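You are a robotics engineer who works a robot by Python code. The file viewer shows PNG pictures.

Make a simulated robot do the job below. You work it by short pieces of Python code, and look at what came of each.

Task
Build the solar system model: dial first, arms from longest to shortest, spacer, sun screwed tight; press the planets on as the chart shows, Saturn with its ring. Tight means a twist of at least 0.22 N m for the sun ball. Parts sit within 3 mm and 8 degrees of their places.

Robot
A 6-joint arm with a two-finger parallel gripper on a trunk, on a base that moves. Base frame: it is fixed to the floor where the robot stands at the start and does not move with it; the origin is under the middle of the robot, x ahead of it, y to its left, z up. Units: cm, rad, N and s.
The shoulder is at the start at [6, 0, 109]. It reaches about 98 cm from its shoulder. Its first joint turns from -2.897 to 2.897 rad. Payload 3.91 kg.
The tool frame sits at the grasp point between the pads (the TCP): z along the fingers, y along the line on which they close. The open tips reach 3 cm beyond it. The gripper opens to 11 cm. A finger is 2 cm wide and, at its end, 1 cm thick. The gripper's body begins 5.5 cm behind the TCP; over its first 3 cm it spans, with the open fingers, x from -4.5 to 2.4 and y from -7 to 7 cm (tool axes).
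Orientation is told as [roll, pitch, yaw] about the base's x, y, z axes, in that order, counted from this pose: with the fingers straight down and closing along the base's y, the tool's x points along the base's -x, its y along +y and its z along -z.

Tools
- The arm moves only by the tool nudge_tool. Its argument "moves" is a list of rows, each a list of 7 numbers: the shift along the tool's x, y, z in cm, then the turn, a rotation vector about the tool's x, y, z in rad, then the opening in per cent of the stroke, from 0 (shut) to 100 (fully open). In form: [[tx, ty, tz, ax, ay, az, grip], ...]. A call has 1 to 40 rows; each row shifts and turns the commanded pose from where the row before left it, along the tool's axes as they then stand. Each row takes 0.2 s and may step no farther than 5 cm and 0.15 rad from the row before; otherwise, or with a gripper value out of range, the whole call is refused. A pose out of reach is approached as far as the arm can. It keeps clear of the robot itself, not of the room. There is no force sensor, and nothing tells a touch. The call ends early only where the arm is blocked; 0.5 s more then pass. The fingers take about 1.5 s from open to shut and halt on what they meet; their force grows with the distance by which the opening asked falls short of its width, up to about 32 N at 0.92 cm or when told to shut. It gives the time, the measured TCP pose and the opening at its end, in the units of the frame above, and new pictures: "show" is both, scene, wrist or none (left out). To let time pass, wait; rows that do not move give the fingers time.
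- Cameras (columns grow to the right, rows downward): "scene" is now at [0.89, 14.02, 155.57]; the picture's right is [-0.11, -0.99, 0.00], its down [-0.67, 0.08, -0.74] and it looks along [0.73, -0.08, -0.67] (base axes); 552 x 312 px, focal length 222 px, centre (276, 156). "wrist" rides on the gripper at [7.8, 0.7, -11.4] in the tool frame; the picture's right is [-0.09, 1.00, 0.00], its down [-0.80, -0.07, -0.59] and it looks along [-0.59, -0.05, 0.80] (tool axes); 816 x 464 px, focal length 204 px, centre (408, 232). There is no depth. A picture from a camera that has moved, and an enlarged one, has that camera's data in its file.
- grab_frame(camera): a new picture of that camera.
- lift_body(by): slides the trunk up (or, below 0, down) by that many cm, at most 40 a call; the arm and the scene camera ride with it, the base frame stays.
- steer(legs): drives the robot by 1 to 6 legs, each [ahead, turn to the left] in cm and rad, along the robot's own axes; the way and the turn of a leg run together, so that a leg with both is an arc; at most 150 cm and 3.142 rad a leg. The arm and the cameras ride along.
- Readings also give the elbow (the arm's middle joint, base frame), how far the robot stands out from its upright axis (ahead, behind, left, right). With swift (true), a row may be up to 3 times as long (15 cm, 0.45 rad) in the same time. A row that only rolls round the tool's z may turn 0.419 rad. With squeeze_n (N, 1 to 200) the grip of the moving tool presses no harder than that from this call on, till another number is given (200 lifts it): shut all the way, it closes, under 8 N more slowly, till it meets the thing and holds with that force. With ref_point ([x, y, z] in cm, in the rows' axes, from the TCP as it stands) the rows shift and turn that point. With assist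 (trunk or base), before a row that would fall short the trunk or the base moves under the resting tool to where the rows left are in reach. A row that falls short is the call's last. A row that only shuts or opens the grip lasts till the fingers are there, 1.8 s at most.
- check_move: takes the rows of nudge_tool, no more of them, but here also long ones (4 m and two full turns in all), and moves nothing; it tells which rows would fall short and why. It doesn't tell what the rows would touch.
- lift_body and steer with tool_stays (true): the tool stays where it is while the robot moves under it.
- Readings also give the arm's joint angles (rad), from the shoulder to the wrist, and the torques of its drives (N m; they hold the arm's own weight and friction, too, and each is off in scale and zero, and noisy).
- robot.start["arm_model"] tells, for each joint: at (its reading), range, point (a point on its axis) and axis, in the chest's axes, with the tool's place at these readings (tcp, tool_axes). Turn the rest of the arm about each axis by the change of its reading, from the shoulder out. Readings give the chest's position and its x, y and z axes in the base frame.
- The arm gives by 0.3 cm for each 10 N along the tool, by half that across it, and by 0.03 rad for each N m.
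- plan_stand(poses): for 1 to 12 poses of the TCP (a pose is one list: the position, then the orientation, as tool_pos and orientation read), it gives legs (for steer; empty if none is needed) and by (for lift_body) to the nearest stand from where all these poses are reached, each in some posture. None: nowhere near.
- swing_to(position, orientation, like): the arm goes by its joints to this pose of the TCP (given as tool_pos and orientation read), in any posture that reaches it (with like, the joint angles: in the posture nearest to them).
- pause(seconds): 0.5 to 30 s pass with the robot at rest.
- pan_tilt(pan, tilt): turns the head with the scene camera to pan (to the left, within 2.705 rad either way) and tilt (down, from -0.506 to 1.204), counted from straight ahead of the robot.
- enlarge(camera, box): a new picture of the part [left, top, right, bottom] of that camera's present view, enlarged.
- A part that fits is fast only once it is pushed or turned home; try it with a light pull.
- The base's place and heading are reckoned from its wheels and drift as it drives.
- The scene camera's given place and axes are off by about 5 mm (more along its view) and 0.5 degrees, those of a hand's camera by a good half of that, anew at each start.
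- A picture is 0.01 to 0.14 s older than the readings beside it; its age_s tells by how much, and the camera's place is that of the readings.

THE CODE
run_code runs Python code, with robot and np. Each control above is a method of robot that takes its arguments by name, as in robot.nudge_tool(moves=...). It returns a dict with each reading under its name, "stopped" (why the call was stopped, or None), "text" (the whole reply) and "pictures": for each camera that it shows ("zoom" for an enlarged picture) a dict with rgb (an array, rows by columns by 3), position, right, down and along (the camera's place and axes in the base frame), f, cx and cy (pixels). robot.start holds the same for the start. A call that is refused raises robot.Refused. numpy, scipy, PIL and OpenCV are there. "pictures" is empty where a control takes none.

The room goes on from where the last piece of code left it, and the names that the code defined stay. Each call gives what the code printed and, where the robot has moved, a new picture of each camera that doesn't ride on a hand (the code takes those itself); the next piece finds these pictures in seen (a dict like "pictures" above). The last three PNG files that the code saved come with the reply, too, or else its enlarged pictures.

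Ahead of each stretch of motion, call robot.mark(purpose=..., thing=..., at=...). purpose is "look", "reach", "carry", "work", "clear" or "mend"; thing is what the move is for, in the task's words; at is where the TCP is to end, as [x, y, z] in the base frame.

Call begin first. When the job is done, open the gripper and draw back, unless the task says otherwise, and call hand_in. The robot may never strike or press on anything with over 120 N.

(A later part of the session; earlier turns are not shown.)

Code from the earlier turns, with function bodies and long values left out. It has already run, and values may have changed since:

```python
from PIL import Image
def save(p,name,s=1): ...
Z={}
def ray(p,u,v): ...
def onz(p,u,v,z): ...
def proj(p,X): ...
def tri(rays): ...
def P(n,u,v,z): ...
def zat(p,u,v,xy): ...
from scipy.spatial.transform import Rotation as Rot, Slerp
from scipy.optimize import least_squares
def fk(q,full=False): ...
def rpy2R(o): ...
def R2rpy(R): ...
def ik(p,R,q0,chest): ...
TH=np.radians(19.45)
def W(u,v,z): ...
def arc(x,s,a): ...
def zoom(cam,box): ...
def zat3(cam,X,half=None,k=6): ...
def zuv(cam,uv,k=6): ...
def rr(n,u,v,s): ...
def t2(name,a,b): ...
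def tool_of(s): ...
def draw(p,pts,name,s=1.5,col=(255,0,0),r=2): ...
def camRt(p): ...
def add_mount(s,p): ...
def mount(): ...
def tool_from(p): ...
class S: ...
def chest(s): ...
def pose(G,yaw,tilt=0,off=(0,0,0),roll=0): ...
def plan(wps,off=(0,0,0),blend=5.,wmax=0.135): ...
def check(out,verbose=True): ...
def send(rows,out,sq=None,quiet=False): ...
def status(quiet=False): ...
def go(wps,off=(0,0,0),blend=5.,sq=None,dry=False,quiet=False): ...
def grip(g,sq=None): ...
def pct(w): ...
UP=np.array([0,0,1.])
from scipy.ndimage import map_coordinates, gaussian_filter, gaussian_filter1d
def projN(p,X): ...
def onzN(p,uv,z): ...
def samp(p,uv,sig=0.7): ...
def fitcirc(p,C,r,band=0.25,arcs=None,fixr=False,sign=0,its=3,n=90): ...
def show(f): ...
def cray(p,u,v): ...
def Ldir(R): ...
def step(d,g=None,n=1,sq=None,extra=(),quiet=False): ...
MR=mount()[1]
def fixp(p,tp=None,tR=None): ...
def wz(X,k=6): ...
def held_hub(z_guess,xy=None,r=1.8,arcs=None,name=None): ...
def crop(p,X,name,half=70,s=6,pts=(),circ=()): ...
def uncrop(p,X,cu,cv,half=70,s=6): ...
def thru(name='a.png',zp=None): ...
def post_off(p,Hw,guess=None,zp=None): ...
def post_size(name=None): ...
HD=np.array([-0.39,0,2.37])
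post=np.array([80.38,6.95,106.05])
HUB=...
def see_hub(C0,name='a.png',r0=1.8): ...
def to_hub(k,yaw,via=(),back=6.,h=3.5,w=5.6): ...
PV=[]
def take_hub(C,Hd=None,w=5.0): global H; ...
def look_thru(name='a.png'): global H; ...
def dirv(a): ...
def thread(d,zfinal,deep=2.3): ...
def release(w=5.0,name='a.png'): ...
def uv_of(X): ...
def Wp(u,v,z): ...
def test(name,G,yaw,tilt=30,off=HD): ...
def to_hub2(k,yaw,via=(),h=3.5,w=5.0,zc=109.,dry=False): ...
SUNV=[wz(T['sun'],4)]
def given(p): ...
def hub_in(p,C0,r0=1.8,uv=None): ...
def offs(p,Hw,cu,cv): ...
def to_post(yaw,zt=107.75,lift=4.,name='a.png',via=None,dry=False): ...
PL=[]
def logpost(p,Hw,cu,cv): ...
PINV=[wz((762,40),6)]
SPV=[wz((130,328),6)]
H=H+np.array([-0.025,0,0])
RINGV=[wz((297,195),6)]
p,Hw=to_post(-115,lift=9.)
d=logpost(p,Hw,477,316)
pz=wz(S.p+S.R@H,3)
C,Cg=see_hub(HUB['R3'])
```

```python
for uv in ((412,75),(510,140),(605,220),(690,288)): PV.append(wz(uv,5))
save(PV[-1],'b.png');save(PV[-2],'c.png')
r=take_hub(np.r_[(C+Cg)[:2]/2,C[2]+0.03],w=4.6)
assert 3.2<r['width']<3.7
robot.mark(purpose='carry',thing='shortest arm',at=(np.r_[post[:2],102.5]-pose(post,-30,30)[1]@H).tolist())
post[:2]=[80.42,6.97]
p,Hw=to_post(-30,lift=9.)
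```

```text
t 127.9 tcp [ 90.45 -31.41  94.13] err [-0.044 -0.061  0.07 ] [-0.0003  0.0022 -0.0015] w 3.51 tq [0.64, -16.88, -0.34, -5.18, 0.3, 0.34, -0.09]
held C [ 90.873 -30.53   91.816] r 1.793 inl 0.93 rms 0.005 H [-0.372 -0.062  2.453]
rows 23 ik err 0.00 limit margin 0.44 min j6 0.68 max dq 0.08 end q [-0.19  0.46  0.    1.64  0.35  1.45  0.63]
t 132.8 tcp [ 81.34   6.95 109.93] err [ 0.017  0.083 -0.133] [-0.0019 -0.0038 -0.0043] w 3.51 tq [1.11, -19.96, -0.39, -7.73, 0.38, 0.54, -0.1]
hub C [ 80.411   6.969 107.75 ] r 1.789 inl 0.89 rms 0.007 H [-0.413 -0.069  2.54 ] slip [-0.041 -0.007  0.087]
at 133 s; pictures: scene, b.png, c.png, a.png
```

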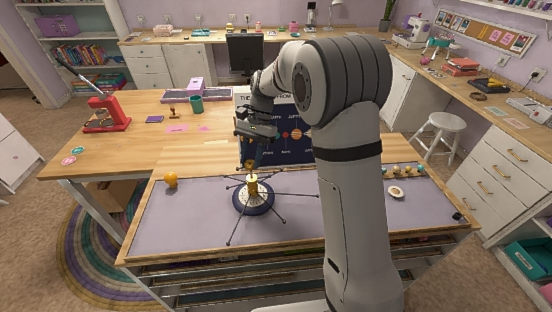

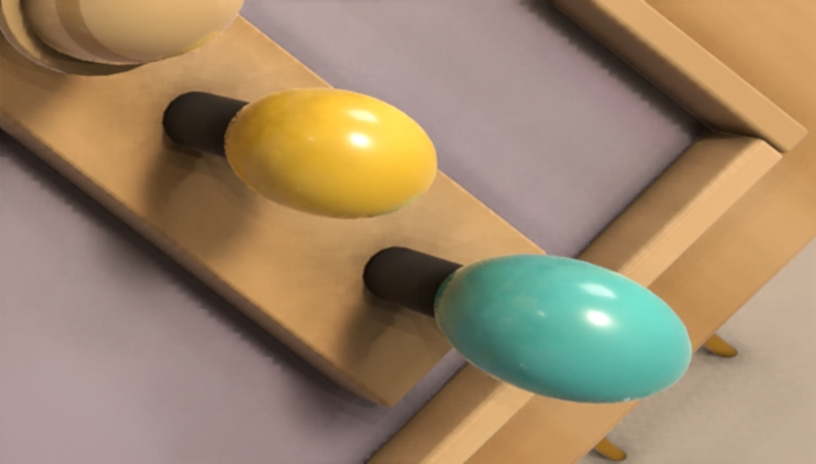

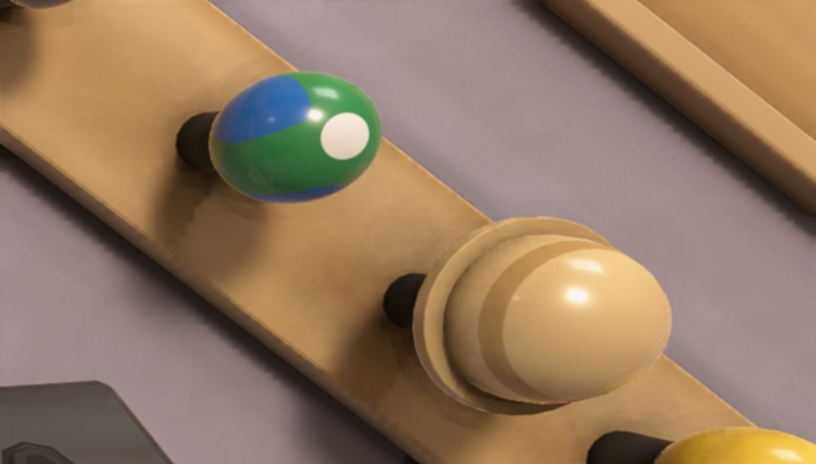

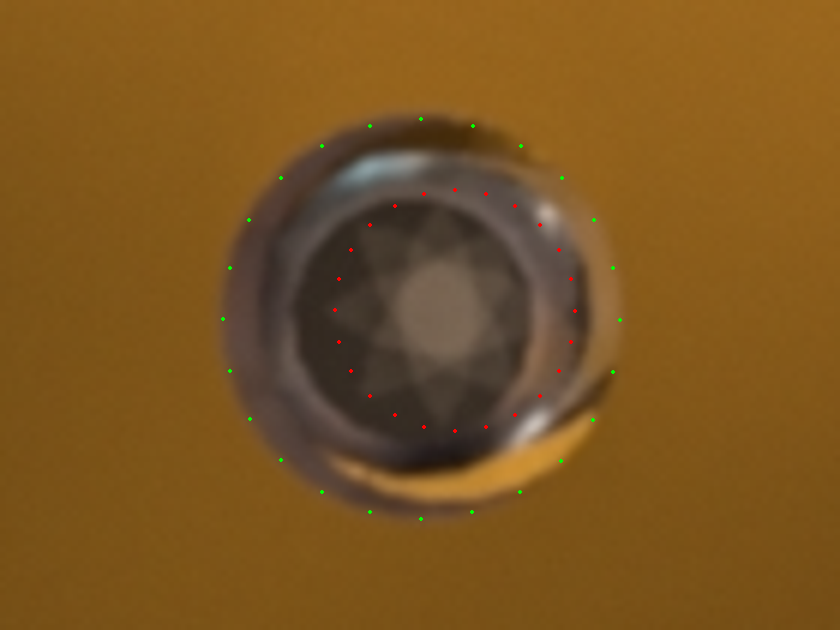

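```python
d=logpost(p,Hw,413,318);print(d)
r=thread(d*0.7,102.55,deep=2.4)
Z['s10']=zuv('scene',(255,185),6);save(Z['s10'],'b.png',2)
pz=wz(S.p+S.R@H,3);save(pz,'c.png')
```

```text
post cmd [ 80.41   6.87 106.05] given [ 80.41   6.94 106.05]
[-0.00859458 -0.10246972]
threaded err [ 0.06  0.02 -0.03] tq [-0.11, -19.27, -0.3, -6.34, 0.51, 0.98, -0.05]
slip [-0.04 -0.01  0.08]
rows 4 ik err 0.00 limit margin 0.62 min j6 1.34 max dq 0.02 end q [-0.19  0.51  0.    1.7   0.35  1.34  0.59]
t 135.2 tcp [ 81.41   6.96 104.93] err [0.092 0.171 0.072] [-0.0044 -0.0038 -0.0043] w 3.51 tq [-0.53, -19.86, -0.41, -6.94, 0.93, 0.48, -0.08]
at 135 s; pictures: scene, a.png, b.png, c.png
```

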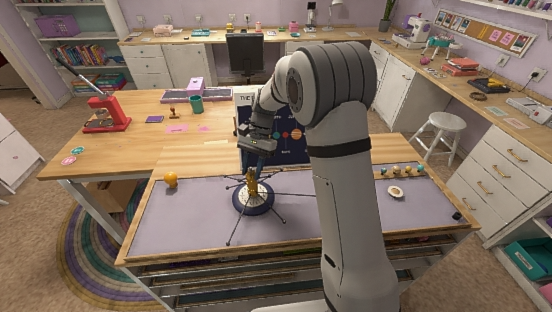

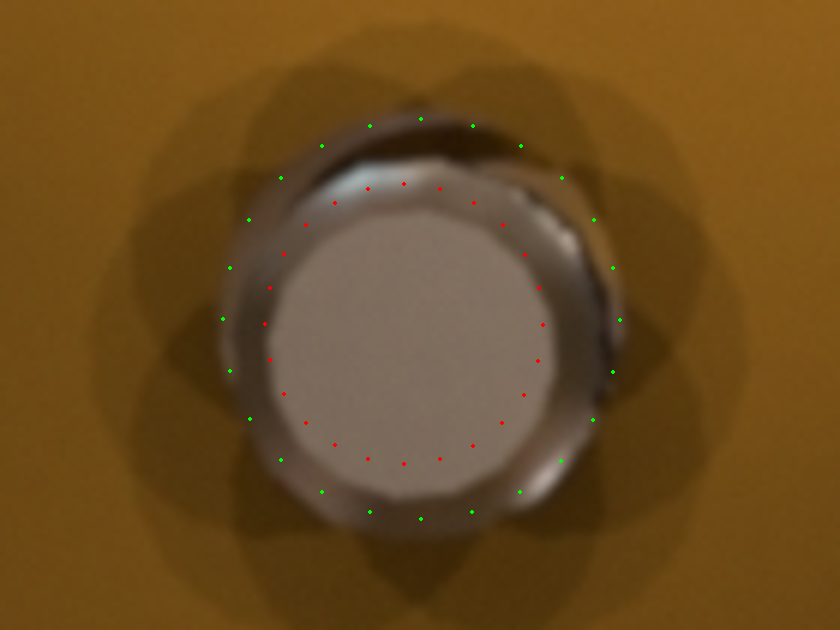

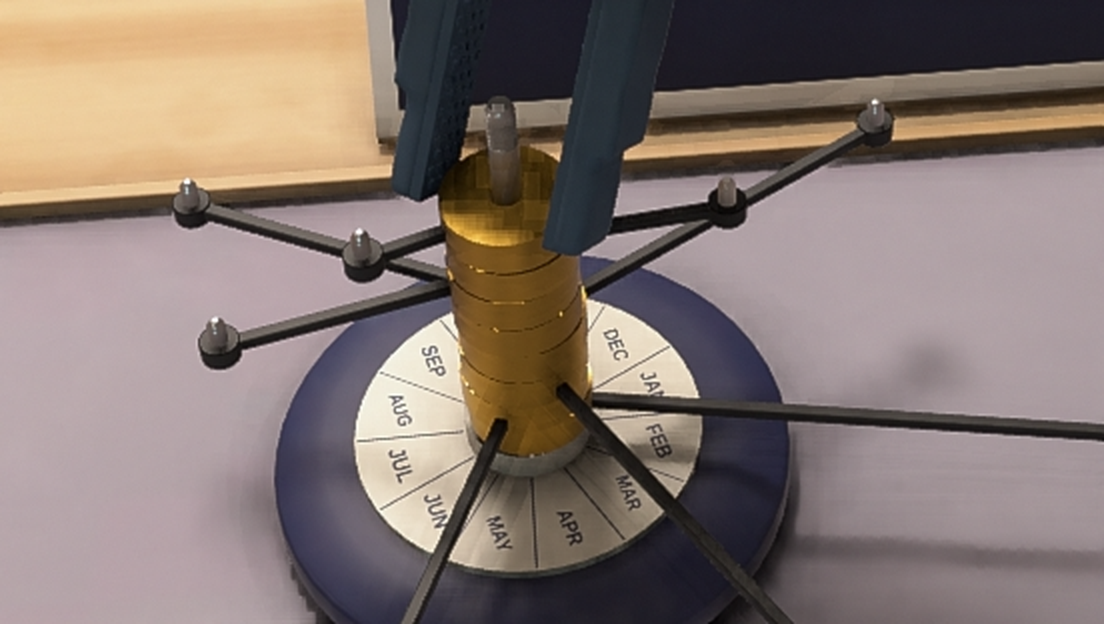

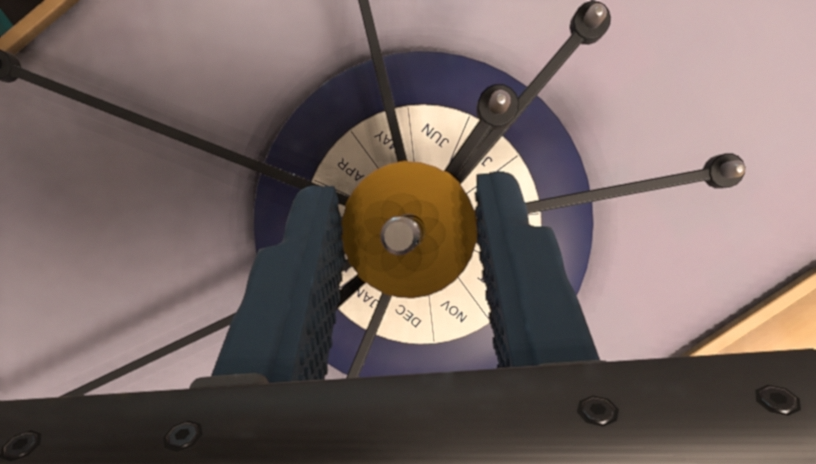

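```python
robot.mark(purpose='clear',thing='shortest arm',at=(S.p+6*UP).tolist())
top8=release(w=4.4,name='b.png')
X,e=tri([rr('w1b',158,129,1.5),ray(given(SPV[0]),337,280)]);print(X,uv_of(X),e)
for pp in (Z['w1b'],given(SPV[0])):
    f=fitcirc(pp,X,1.0,.25);print(show(f))
draw(pp,list(f['pts'])+[X-UP*h+np.array([np.cos(a),np.sin(a),0])*f['r'] for h in (2.2,) for a in np.linspace(0,6.3,30)],'a.png')
SP=X
PINV+= [wz((500,110),6)]
```

```text
t 136.1 tcp [ 81.15   7.03 104.91] err [-0.162  0.236  0.052] [-0.0039 -0.0041 -0.005 ] w 4.4 tq [0.44, -19.9, -0.36, -7.22, 0.3, 0.52, -0.07]
rest C [ 80.527   6.867 102.55 ] r 1.775 inl 0.97 rms 0.011 cmd frame [ 80.53   6.86 102.32] given [ 80.35   7.08 102.38]
[ 89.71404695 -59.62980863  92.58521595] [-13.41 -65.89  92.59] [0.02174100839328866, 0.021741008393277347]
C [ 89.749 -59.608  92.585] r 0.990 inl 0.90 rms 0.019
C [ 89.703 -59.614  92.585] r 0.988 inl 0.90 rms 0.009
at 136 s; pictures: scene, b.png, a.png
```

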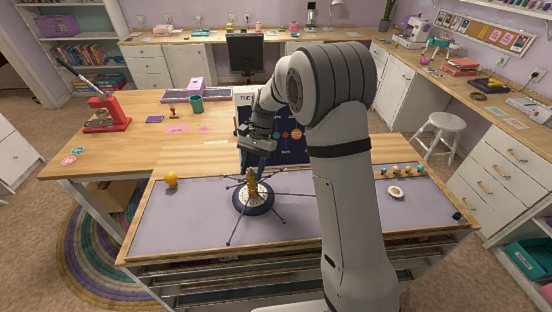

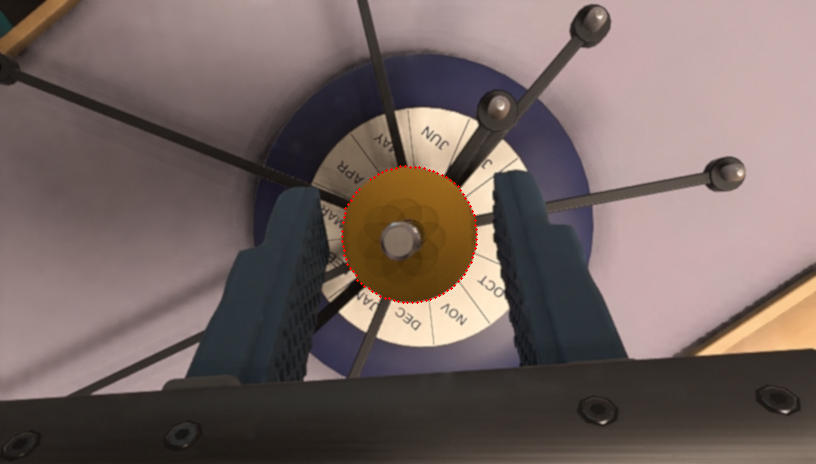

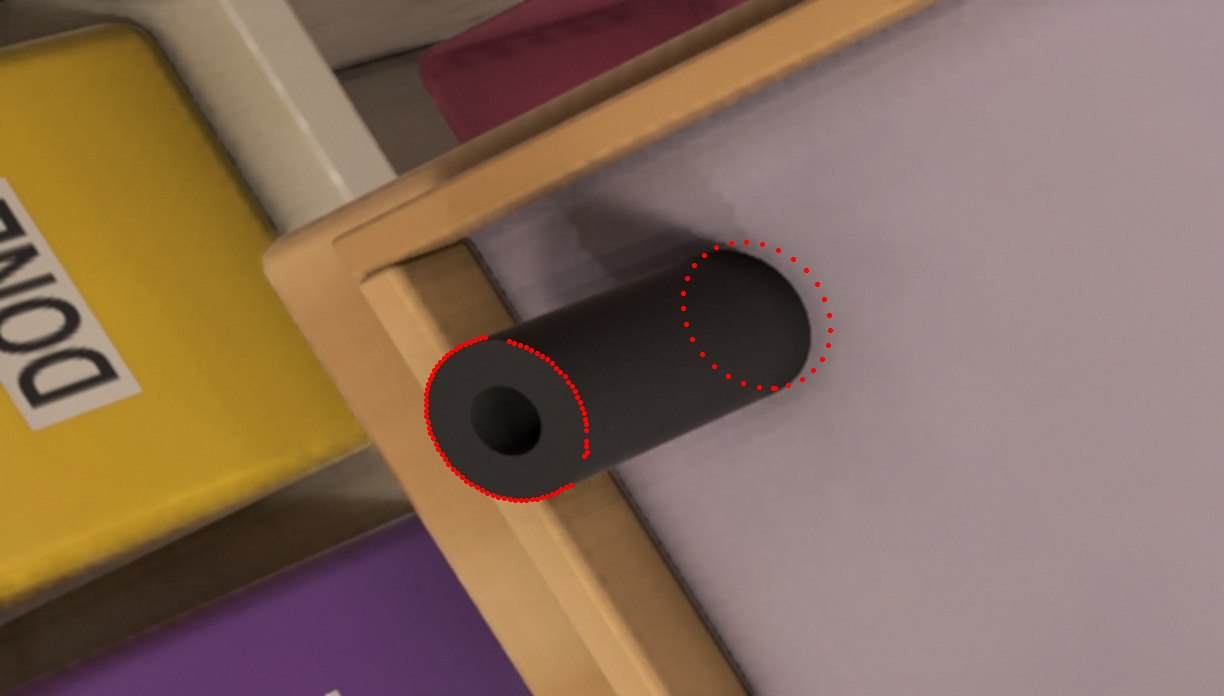

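```python
HUB['SP']=[89.7,-59.65,92.65]
robot.mark(purpose='reach',thing='spacer',at=pose(HUB['SP'],-70,30,HD)[0].tolist())
r=to_hub2('SP',-70,zc=109.,w=3.2)
save(S.pw,'w.png')
p=wz(HUB['SP'],6);save(p,'a.png',1.5)
```

```text
rows 20 ik err 0.00 limit margin 0.38 min j6 1.38 max dq 0.13 end q [1.07 0.91 0.   1.17 0.09 1.59 0.15]
t 140.6 tcp [ 90.18 -59.99  98.46] err [-0.056  0.316  0.058] [ 0.0008 -0.0024 -0.0019] w 3.21 tq [0.7, -26.33, -0.22, -7.35, 0.03, 0.47, -0.05]
at 141 s; pictures: scene, w.png, a.png
```

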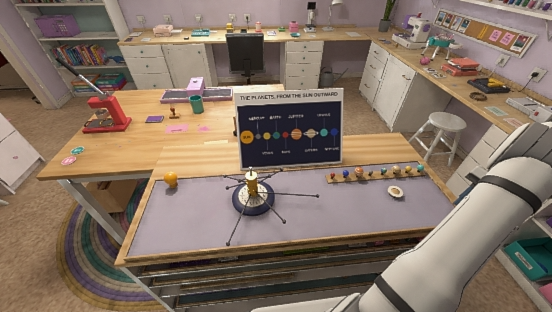

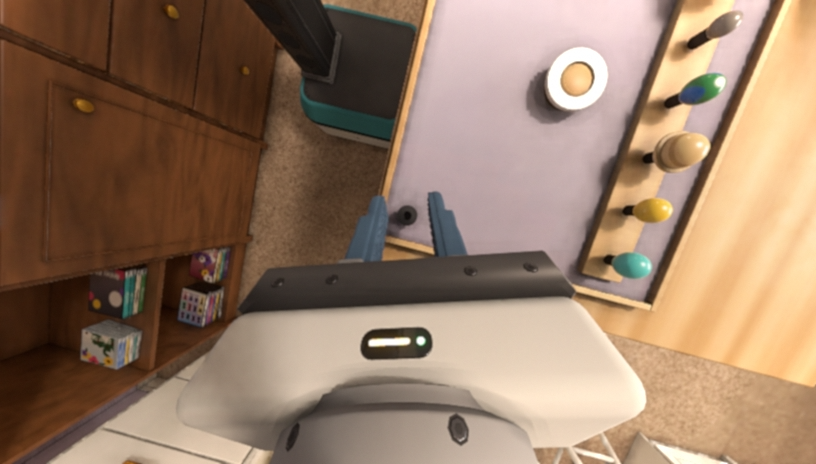

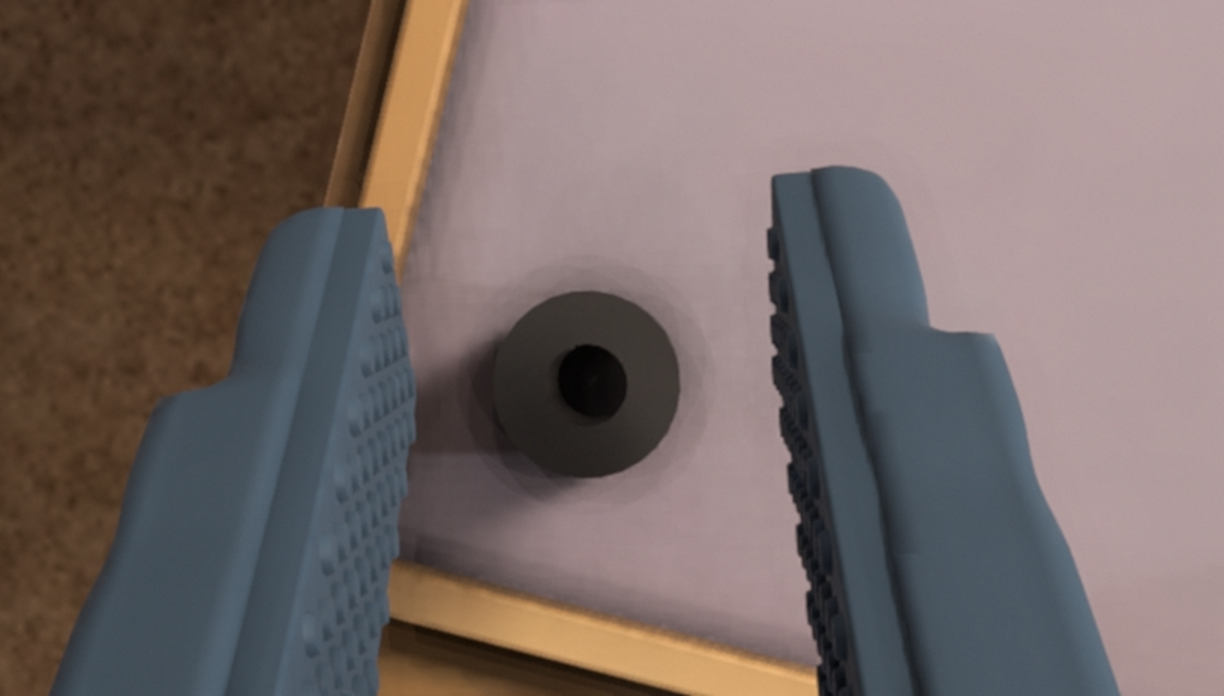

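```python
for uv in ((575,80),): RINGV.append(wz(uv,6))
for uv in ((690,130),(640,235),(710,50)): PV.append(wz(uv,5))
c=onz(p,587/1.5,384/1.5,92.65);f=fitcirc(p,c,1.0,.12);C=p['position']+(f['C']-p['position'])*1.0/f['r'];print(show(f),C)
Cg=onz(given(p),*f['uv'],92.65);print(Cg)
_held=held_hub
def held_sp(z,xy=None,r=1.0,arcs=None,name=None):
    G=np.r_[xy,z];p=wz(G,6);f=fitcirc(p,G,1.0,.25,its=4)
    C=p['position']+(f['C']-p['position'])*1.0/f['r']
    if name: draw(p,f['pts'],name,r=1.5)
    return C,f,p
held_hub=held_sp
r=take_hub(np.r_[(C+Cg)[:2]/2,(C[2]+92.65)/2+0.08],w=2.7)
```

```text
C [ 89.732 -60.131  92.65 ] r 0.995 inl 0.90 rms 0.005 [ 89.73010321 -60.13691214  92.549756  ]
[ 89.66465673 -59.80099026  92.65      ]
t 142.3 tcp [ 89.97 -60.48  95.02] err [-0.263  0.142  0.091] [-0.0009 -0.0017 -0.0016] w 1.76 tq [0.28, -26.59, -0.35, -7.31, 0.1, 0.61, -0.02]
held C [ 89.634 -59.988  92.68 ] r 0.988 inl 0.74 rms 0.005 H [-0.466 -0.07   2.548]
at 142 s; pictures: scene, a.png
```

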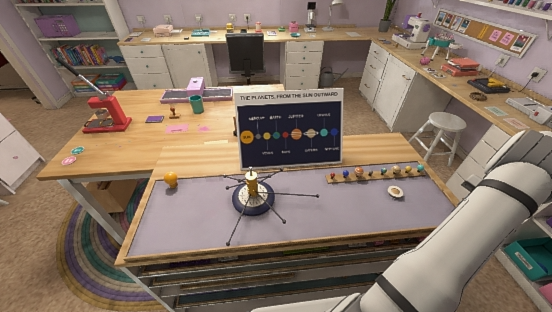

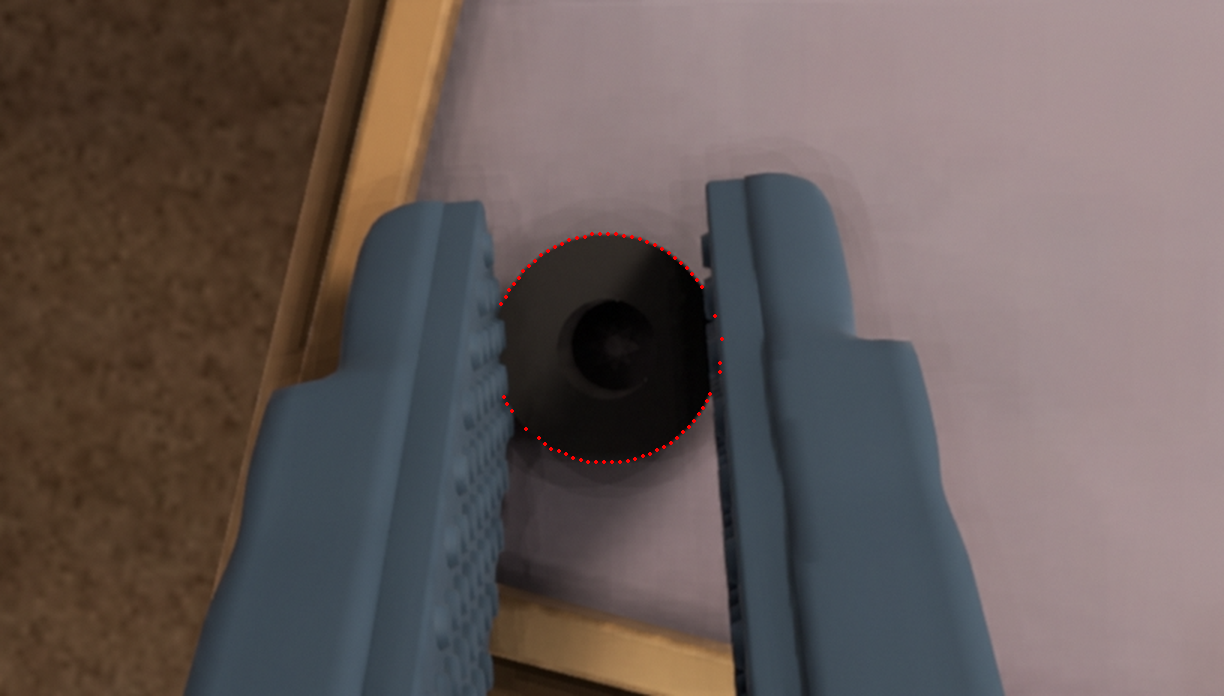

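```python
robot.mark(purpose='carry',thing='spacer',at=(np.r_[post[:2],104.4]-pose(post,42,30)[1]@H).tolist())
post[:2]=[80.51,7.07]
p,Hw=to_post(42,zt=108.65,lift=7.)
im=np.asarray(Image.open('a.png')).astype(float);Image.fromarray((255*(im/255)**0.6).astype(np.uint8)).save('a.png')
Z['s10']=zuv('scene',(252,170),6);save(Z['s10'],'b.png',2)
```

```text
rows 23 ik err 0.00 limit margin 0.36 min j6 1.46 max dq 0.12 end q [-0.42  0.52  0.    1.52 -0.14  1.62 -0.26]
t 147.2 tcp [ 80.72   8.08 111.04] err [-0.144  0.216 -0.049] [ 0.002  -0.0014 -0.0022] w 1.76 tq [0.28, -20.52, -0.63, -7.46, -0.18, 0.51, -0.05]
hub C [ 80.505   7.068 108.65 ] r 0.992 inl 0.79 rms 0.004 H [-0.527 -0.073  2.658] slip [-0.061 -0.002  0.11 ]
at 147 s; pictures: scene, a.png, b.png
```

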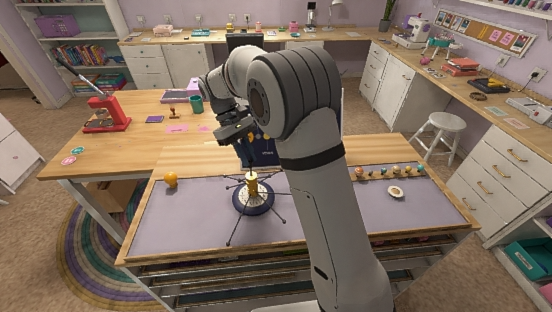

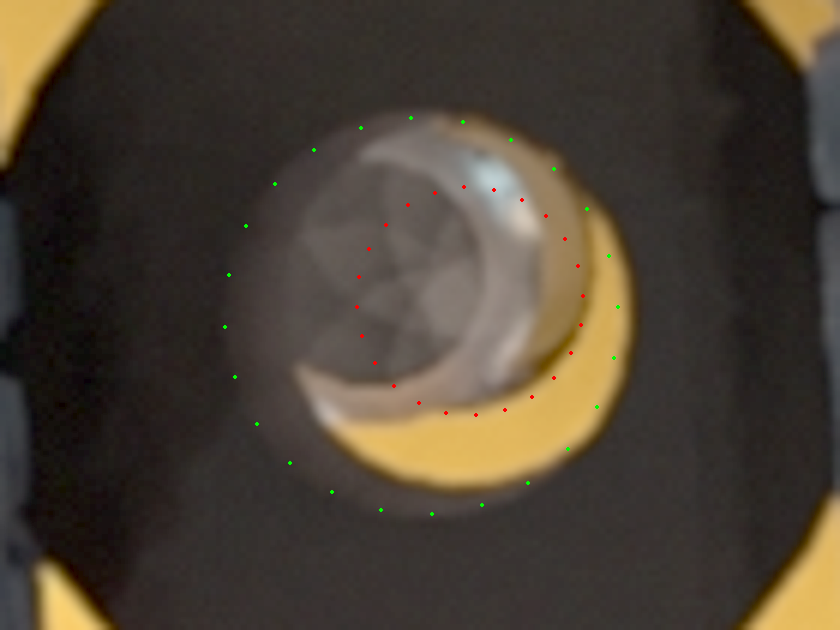

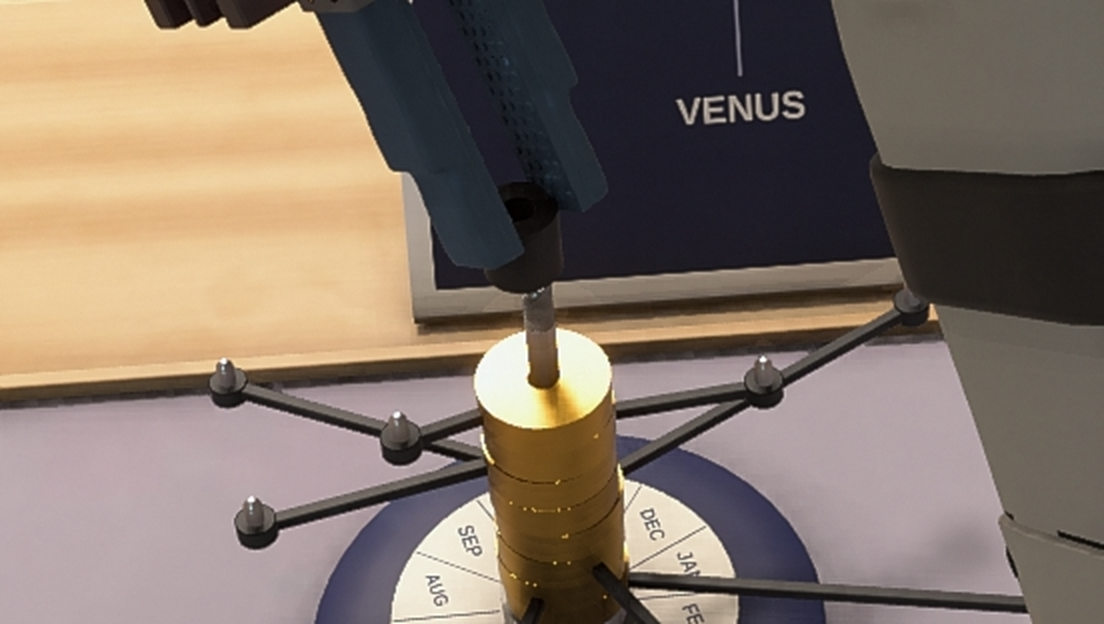

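```python
d=logpost(p,Hw,370,266);print(d)
r=step(np.r_[d*0.72,-0.1]);p,Hw=thru()
im=np.asarray(Image.open('a.png')).astype(float);Image.fromarray((255*(im/255)**0.6).astype(np.uint8)).save('a.png')
```

```text
post cmd [ 80.68   6.86 106.05] given [ 80.53   7.06 106.05]
[ 0.16610174 -0.21433144]
t 147.9 tcp [ 81.03   7.94 110.95] err [ 0.042  0.226 -0.041] [ 0.0011 -0.0014 -0.0022] w 1.76 tq [0.69, -19.96, -0.34, -7.74, -0.19, 0.54, -0.04]
at 148 s; pictures: scene, a.png
```

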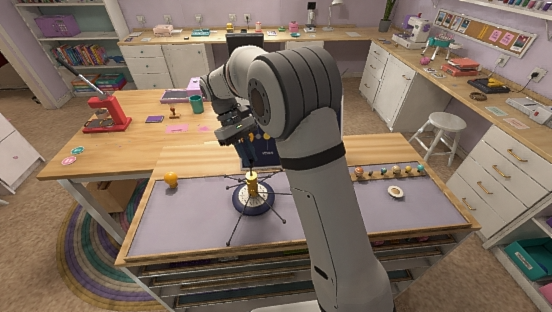

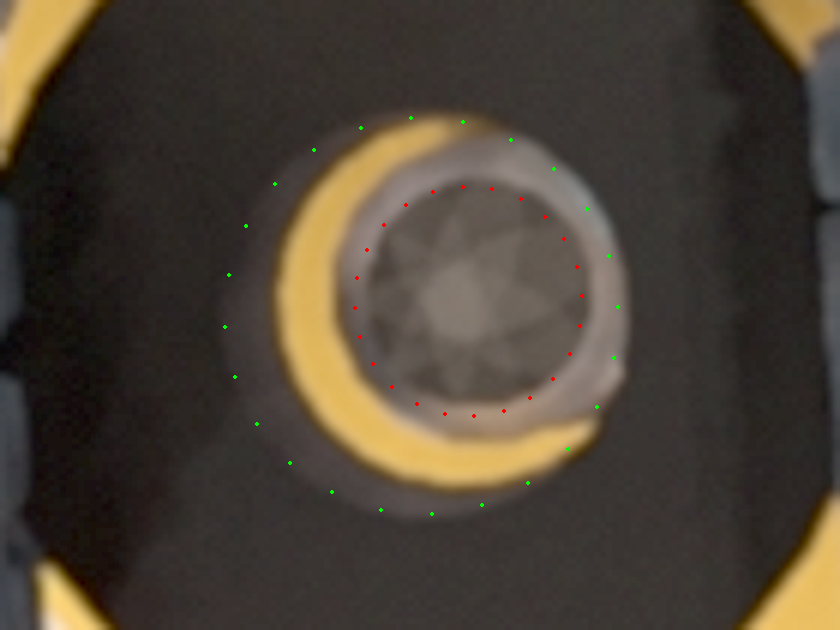

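```python
d=logpost(p,Hw,478,291);print(d)
r=thread(d*0.5,104.55,deep=2.4)
Z['s10']=zuv('scene',(252,175),6);save(Z['s10'],'b.png',2)
pz=wz(S.p+S.R@H,4);save(pz,'c.png')
```

```text
post cmd [ 80.59   6.91 106.05] given [ 80.64   7.11 106.05]
[-0.03518513 -0.00980523]
threaded err [-0.01  0.22  0.07] tq [2.19, -19.51, -0.35, -7.26, -0.98, 0.09, 0.03]
slip [-0.05  0.    0.09]
rows 2 ik err 0.00 limit margin 0.47 min j6 1.52 max dq 0.02 end q [-0.41  0.56  0.    1.57 -0.14  1.52 -0.25]
t 149.9 tcp [ 81.02   7.8  106.89] err [ 0.059  0.088 -0.101] [ 0.0018 -0.0013 -0.0037] w 1.76 tq [2.69, -20.44, -0.34, -6.45, -1.11, 0.7, 0.0]
at 150 s; pictures: scene, a.png, b.png, c.png
```

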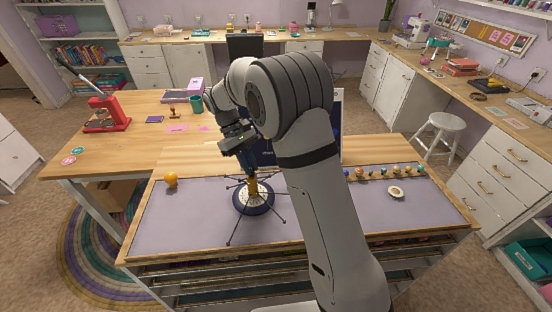

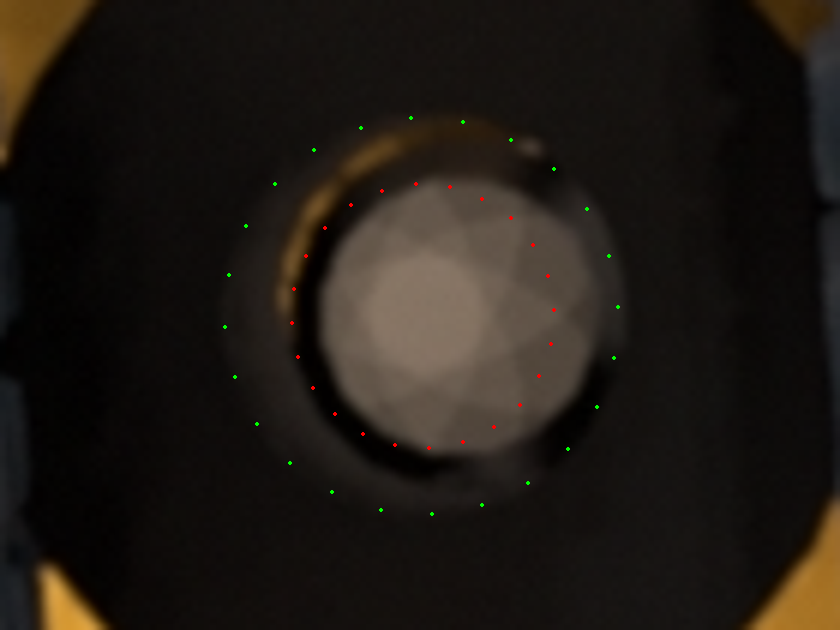

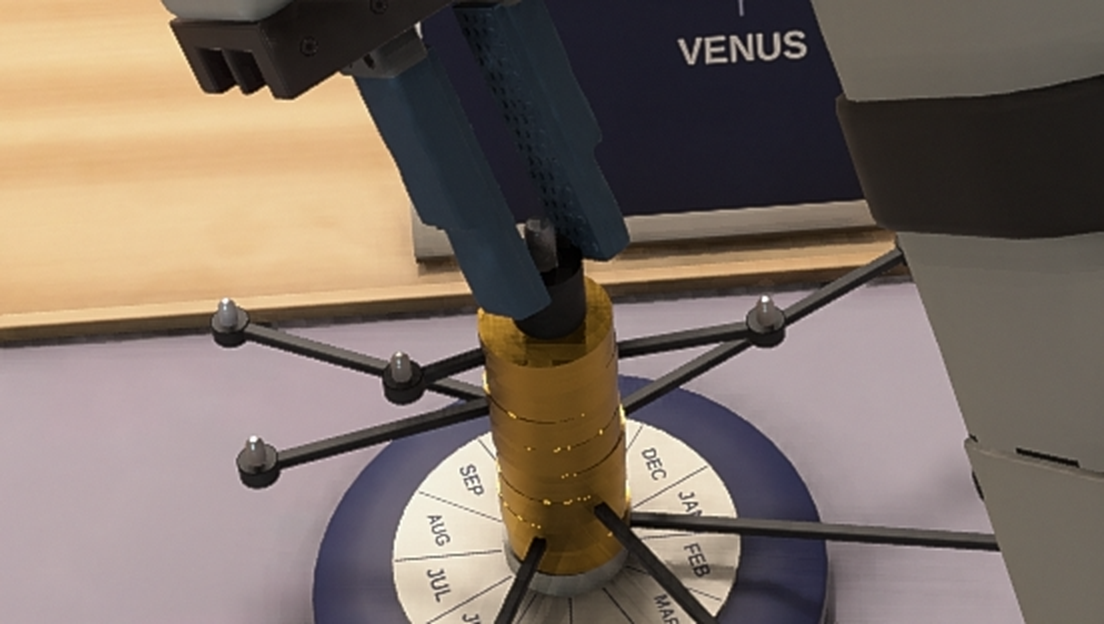

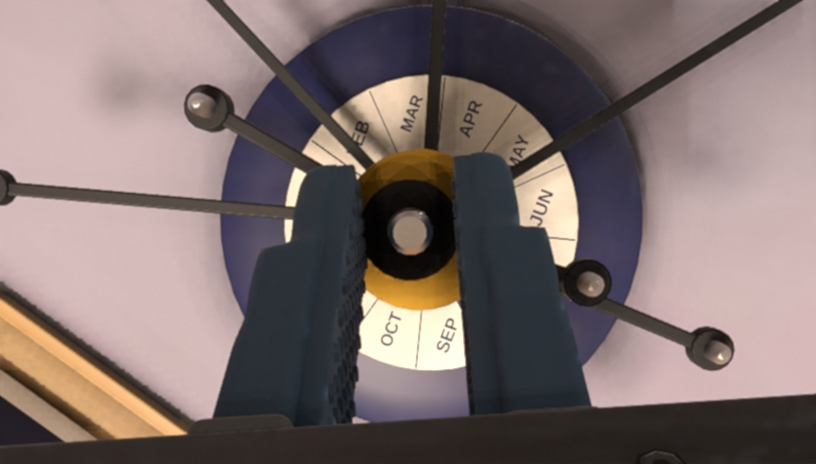

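```python
robot.mark(purpose='clear',thing='spacer',at=(S.p+4*UP).tolist())
r=grip(pct(3.2))
Hw=S.p+S.R@H
p=wz(Hw,6);fp=fitcirc(p,np.r_[Hw[:2],106.0],0.3,.15,sign=-1);fs=fitcirc(p,np.r_[Hw[:2],104.4],1.0,.2);fh=fitcirc(p,np.r_[Hw[:2],102.35],1.8,.2)
print(show(fp),show(fs),show(fh),sep='\n');PL.append((p,fp['uv']))
def fitsph(p,C,r,band=0.3,its=3,n=120,mask=None,sign=0):
    o=np.array(p['position'],float);d=np.array(C,float)-o;D=np.linalg.norm(d);d/=D;al=np.arcsin(r/D);b=band/D
    a=np.linspace(0,2*np.pi,n,endpoint=False)
    for it in range(its):
        e1=np.cross(d,p['down']);e1/=np.linalg.norm(e1);e2=np.cross(d,e1)
        e=np.outer(np.cos(a),e1)+np.outer(np.sin(a),e2)
        s=np.linspace(-b,b,61);A=al+s
        X=o+d*np.cos(A)[None,:,None]+e[:,None,:]*np.sin(A)[None,:,None]
        I=samp(p,projN(p,X));g=np.linalg.norm(gaussian_filter1d(I,1.2,axis=1,order=1),axis=-1)
        k=g[:,2:-2].argmax(1)+2;i=np.arange(n)
        den=g[i,k-1]-2*g[i,k]+g[i,k+1];dk=np.clip(0.5*(g[i,k-1]-g[i,k+1])/np.where(np.abs(den)<1e-9,-1e-9,den),-1,1)
        A=al+s[k]+dk*(s[1]-s[0]);Q=d*np.cos(A)[:,None]+e*np.sin(A)[:,None]
        u=projN(p,o+Q);h,w=p['rgb'].shape[:2];ok=(u[:,0]>3)&(u[:,0]<w-3)&(u[:,1]>3)&(u[:,1]<h-3)
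        if mask is not None: ok&=mask(u)
        Q=Q[ok];px=1/p['f']
        def f(v):
            dd=d+e1*v[0]+e2*v[1];dd/=np.linalg.norm(dd);return np.arccos(np.clip(Q@dd,-1,1))-v[2]
        v=least_squares(f,[0,0,al],loss='soft_l1',f_scale=px,x_scale=px).x
        v=least_squares(f,v,loss='cauchy',f_scale=.6*px,x_scale=px).x
        res=f(v);d=d+e1*v[0]+e2*v[1];d/=np.linalg.norm(d);al=v[2];b=max(b*.5,5*px)
    inl=np.abs(res)<1.3*px
    return dict(o=o,d=d,al=al,inl=inl.sum()/n,pts=projN(p,o+Q[inl]),D=D)
def multi(fs):
    X,e=tri([(f['o'],f['d']) for f in fs]);rs=[np.linalg.norm(X-f['o'])*np.sin(f['al']) for f in fs];return X,e,rs
fs_=[]
for pp,uv in ((SUNV[0],(451,202)),(SUNV[1],(412,230))):
    pp=given(pp);f=fitsph(pp,onz(pp,*uv,94.6),2.3,.5,its=4);fs_.append(f);print(f['inl'])
print(multi(fs_));sunC,_,rs=multi(fs_)
draw(pp,list(f['pts'])+[np.r_[sunC[:2],90.65]+1.5*np.array([np.cos(a),np.sin(a),0]) for a in np.linspace(0,6.3,30)],'a.png')
```

```text
t 150.6 tcp [ 81.08   7.76 106.91] err [ 0.116  0.051 -0.083] [-0.0053 -0.0026 -0.0037] w 3.14 tq [-0.07, -21.14, -0.03, -7.55, -0.24, 0.64, -0.01]
C [ 80.482   7.039 106.   ] r 0.348 inl 0.59 rms 0.008
C [ 80.451   7.02  104.4  ] r 1.003 inl 0.92 rms 0.005
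C [ 80.397   7.102 102.35 ] r 1.809 inl 0.82 rms 0.006
0.9
0.9666666666666667
(array([78.53062594, 37.68162218, 94.31580058]), [0.00806316575323367, 0.008063165753233773], [np.float64(2.317880820713201), np.float64(2.323096209501548)])
at 151 s; pictures: scene, a.png
```

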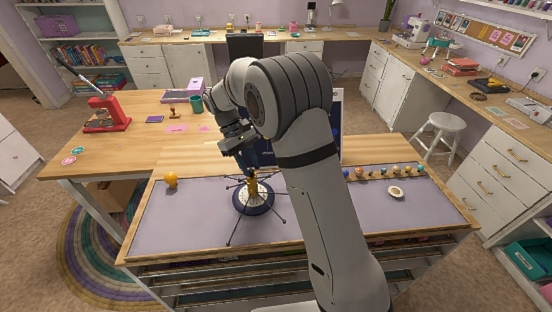

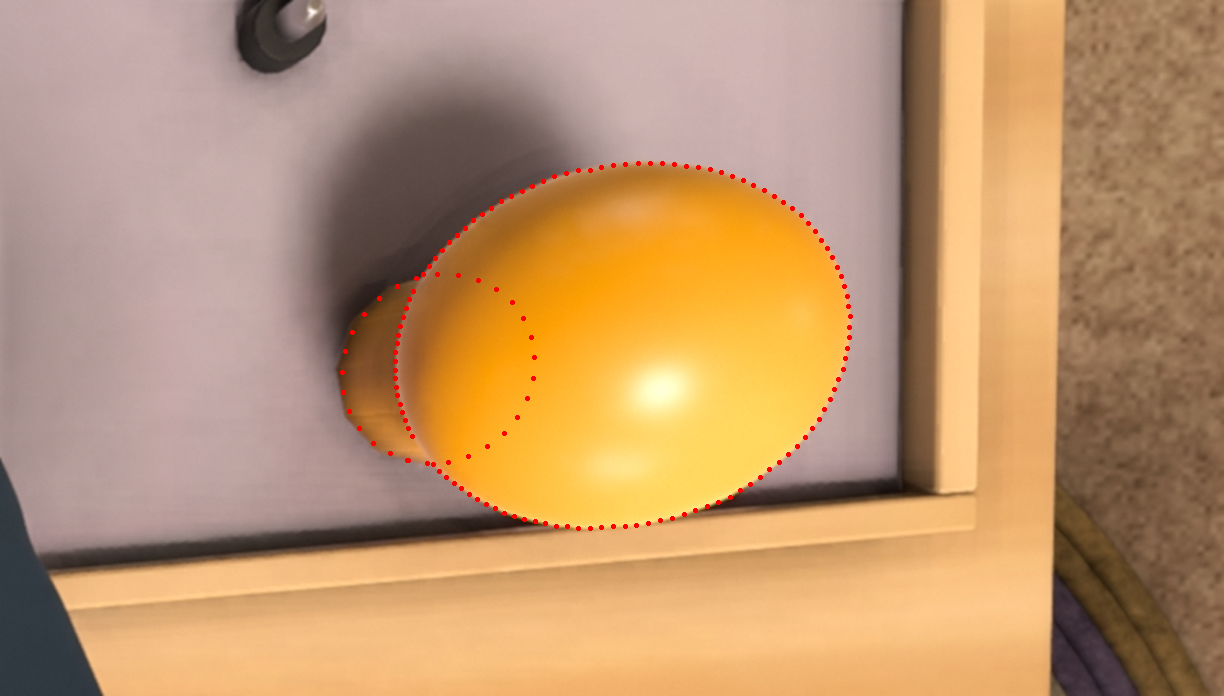

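```python
MP=np.array([7.77,0.785,-11.4])
GS=np.array([0,0,1.5]);YS=183
def vpose(G,yaw,off): return pose(G,yaw,0,off)
def plan2(wps,off=(0,0,0),blend=5.,wmax=0.135):
    return plan(wps,off,blend,wmax)
# yaw range of the planner: allow up to +200 degrees
import inspect
YWRAP=[-160.]
def plan(wps,off=(0,0,0),blend=5.,wmax=0.135):
    off=np.array(off,float)
    def vec(p,R,g):
        e=R2rpy(R);lo=TH+np.radians(YWRAP[0]);e[2]=(e[2]-lo)%(2*np.pi)+lo
        return np.r_[p+R@off,e,g]
    P=[vec(S.p,S.R,S.g)]+[vec(w[0],w[1],w[2]) for w in wps]
    sp=[w[3] for w in wps]
    def cost(a,b,v): return max(np.linalg.norm(b[:3]-a[:3])/v,np.linalg.norm(b[3:6]-a[3:6])/wmax,abs(b[6]-a[6])/14.,1e-6)
    pts=[P[0]];vs=[sp[0]]
    for i in range(1,len(P)):
        a,b=P[i-1],P[i];s0=pts[-1]
        if i<len(P)-1:
            c=P[i+1];bl=wps[i-1][4] if len(wps[i-1])>4 else blend
            la=np.linalg.norm(b[:3]-a[:3])+1e-9;lb=np.linalg.norm(c[:3]-b[:3])+1e-9
            A=b+(a-b)*min(.5,bl/la);B=b+(c-b)*min(.5,bl/lb)
            for t in np.linspace(0,1,41)[1:]: pts.append(s0+(A-s0)*t);vs.append(sp[i-1])
            for t in np.linspace(0,1,31)[1:]: pts.append((1-t)**2*A+2*t*(1-t)*b+t*t*B);vs.append(sp[i-1]*(1-t)+sp[i]*t)
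        else:
            for t in np.linspace(0,1,61)[1:]: pts.append(s0+(b-s0)*t);vs.append(sp[i-1])
    pts=np.array(pts)
    c=np.r_[0,np.cumsum([cost(pts[i],pts[i+1],vs[i+1]) for i in range(len(pts)-1)])];Tt=c[-1]
    for extra in range(0,30):
        n=max(1,int(np.ceil(Tt+(1.6 if Tt>1.5 else 0)))+extra);w=np.ones(n)
        if n>=4: w[0]=.45;w[1]=.85;w[-1]=.35;w[-2]=.75
        elif n==3: w[0]=.7;w[-1]=.6
        s=np.cumsum(w)/w.sum()*Tt;out=[];p,R=S.p,S.R;rows=[];ok=True
        for si in s:
            x=np.array([np.interp(si,c,pts[:,k]) for k in range(7)])
            Rn=rpy2R(x[3:6]);pn=x[:3]-Rn@off
            d=R.T@(pn-p);a=Rot.from_matrix(R.T@Rn).as_rotvec()
            if np.linalg.norm(d)>4.95 or np.linalg.norm(a)>0.148: ok=False
            rows.append([*map(float,d),*map(float,a),float(np.clip(x[6],0,100))]);p,R=pn,Rn;out.append((p,R))
        if ok:
            # the opening is ordered in whole steps, not in creeping ones
            g=S.g
            for i,x in enumerate(rows):
                if abs(x[6]-g)>=3.5: g=x[6] if abs(rows[-1][6]-x[6])>=3.5 else rows[-1][6]
                x[6]=float(g) if i<len(rows)-1 else x[6]
            return rows,out
    raise Exception('no plan')
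robot.mark(purpose='reach',thing='sun ball',at=vpose(sunC,YS,GS)[0].tolist())
G0=S.p+S.R@GS
rows,out=go([(S.p+5*UP+Ldir(S.R),S.R,pct(3.2),3.,2.),(*pose(Wp(4,18,108),120,12,GS),pct(6.2),4.5,6.),(*vpose(sunC+8*UP,YS,GS),pct(6.2),4.5,3.),(*vpose(sunC+4.8*UP,YS,GS),pct(6.2),2.5)],GS,dry=True)
for p_,R_ in out[::2]: print(uv_of(p_+R_@GS),np.degrees(R2rpy(R_)-[0,0,TH]).round())
print(robot.check_move(moves=rows)['text'])
test('post',np.r_[post[:2],110],YS,0,GS)
```

```text
rows 23 ik err 0.00 limit margin 0.39 min j6 1.15 max dq 0.14 end q [-0.7   0.92  0.    0.99 -0.    1.23 -2.46]
[  0.28   0.12 106.97] [-0. 30. 42.]
[  1.12   2.25 110.42] [-0. 28. 49.]
[  1.72   5.5  109.93] [ 0. 25. 64.]
[  2.31   8.75 109.43] [-0. 22. 79.]
[  2.91  12.01 108.93] [-0. 18. 93.]
[  3.55  15.19 108.32] [  0.  15. 108.]
[  4.32  18.21 107.47] [  0.  12. 122.]
[  5.2   21.08 106.41] [  0.   9. 137.]
[  6.18  23.81 105.13] [  0.   6. 152.]
[  7.19  26.5  103.81] [   0.    3. -194.]
[  8.2   29.19 101.82] [   0.    0. -179.]
[ 8.33 29.52 99.12] [   0.    0. -177.]
every row is in reach
post 183 0 [-0.35  0.24  0.    1.84 -0.    1.06 -2.81] 0.0
at 151 s; pictures: scene
```

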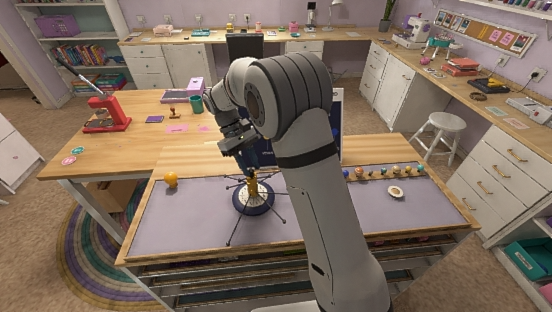

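```python
r=send(rows,out)
save(S.pw,'w.png')
def togiven(p,X):
    Rc,cc=p['given'];R_=Rc@MR.T;tp_=cc-R_@np.array([7.8,.72,-11.4]);return tp_+R_@(p['tR'].T@(np.array(X)-p['tp']))
def see_ball(C0,r0,k=4,band=.5,name='a.png',mask=None):
    p=wz(C0,k);f=fitsph(p,C0,r0,band,its=4,mask=mask);X=f['o']+f['d']*r0/np.sin(f['al'])
    print('ball inl %.2f'%f['inl'],'cmd',X.round(2),'given',togiven(p,X).round(2),'tool',(S.R.T@(X-S.p)).round(3))
    if name: draw(p,f['pts'],name,r=1.2)
    return X,f,p
X,f,p=see_ball(sunC,2.3)
fg=fitsph(given(p),sunC,2.3,.5,its=4);print(multi(fs_+[fg]))
```

```text
t 155.7 tcp [ 78.74  37.9  100.62] err [ 0.206  0.217 -0.   ] [-0.0066 -0.003  -0.0029] w 6.16 tq [0.59, -28.05, -0.3, -8.38, -0.01, -0.07, 0.02]
ball inl 1.00 cmd [78.23 37.47 94.56] given [78.47 37.67 94.55] tool [-0.357  0.083  6.06 ]
(array([78.48574549, 37.68968748, 94.38484618]), [0.02584414267715548, 0.06928550315909135, 0.08223253014647312], [np.float64(2.3076220880156537), np.float64(2.3181878845247206), np.float64(2.3187110567330347)])
at 156 s; pictures: scene, w.png, a.png
```

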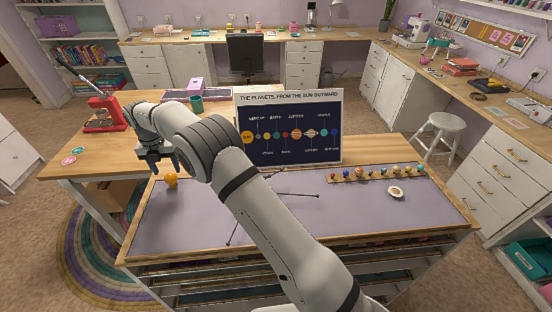

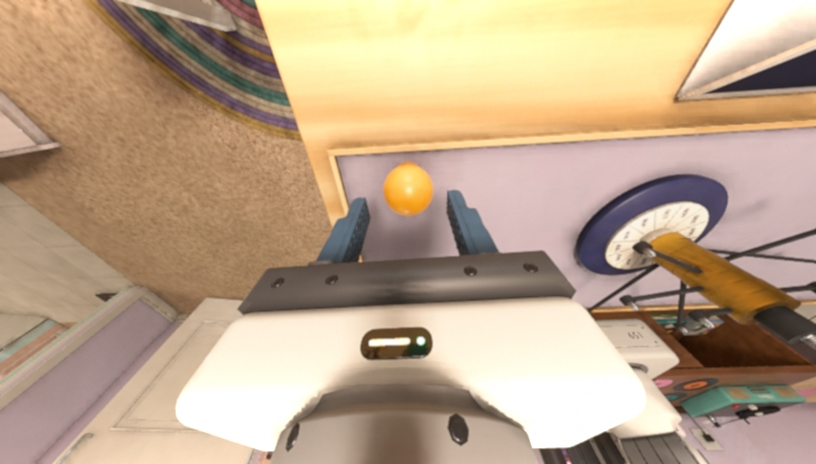

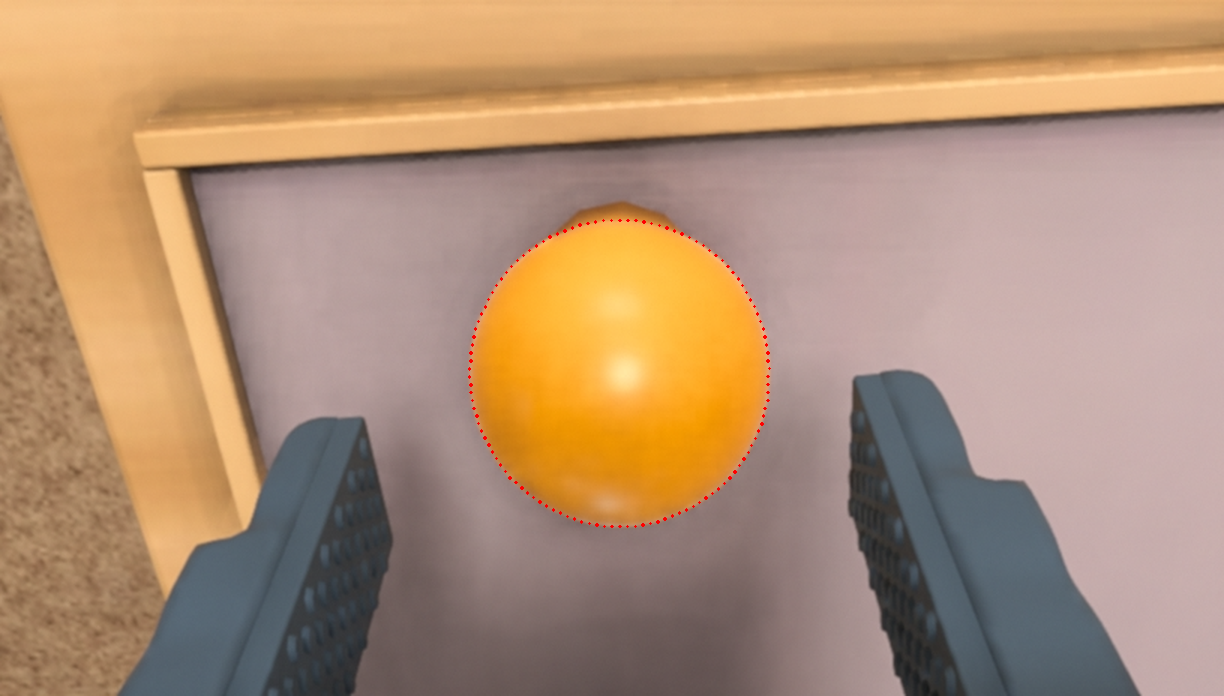

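```python
RS=2.31
X=f['o']+f['d']*RS/np.sin(f['al']);Xg=togiven(p,X)
tg=np.r_[X[:2]*0.65+Xg[:2]*0.35,X[2]]
pg=tg-S.R@GS
r=go([(pg+2*UP,S.R,pct(5.6),2.,1.),(pg,S.R,pct(5.6),1.)],GS)
X,f,p=see_ball(S.p+S.R@GS,RS)
```

```text
rows 5 ik err 0.00 limit margin 0.54 min j6 1.13 max dq 0.03 end q [-0.71  0.96  0.    1.05 -0.    1.13 -2.46]
t 157.1 tcp [78.44 37.57 96.04] err [0.161 0.043 0.056] [-0.0076 -0.0033 -0.0021] w 5.54 tq [0.55, -27.98, -0.32, -7.88, -0.01, -0.08, -0.03]
ball inl 0.97 cmd [78.19 37.56 94.49] given [78.38 37.62 94.54] tool [-0.07  -0.067  1.489]
at 157 s; pictures: scene, a.png
```

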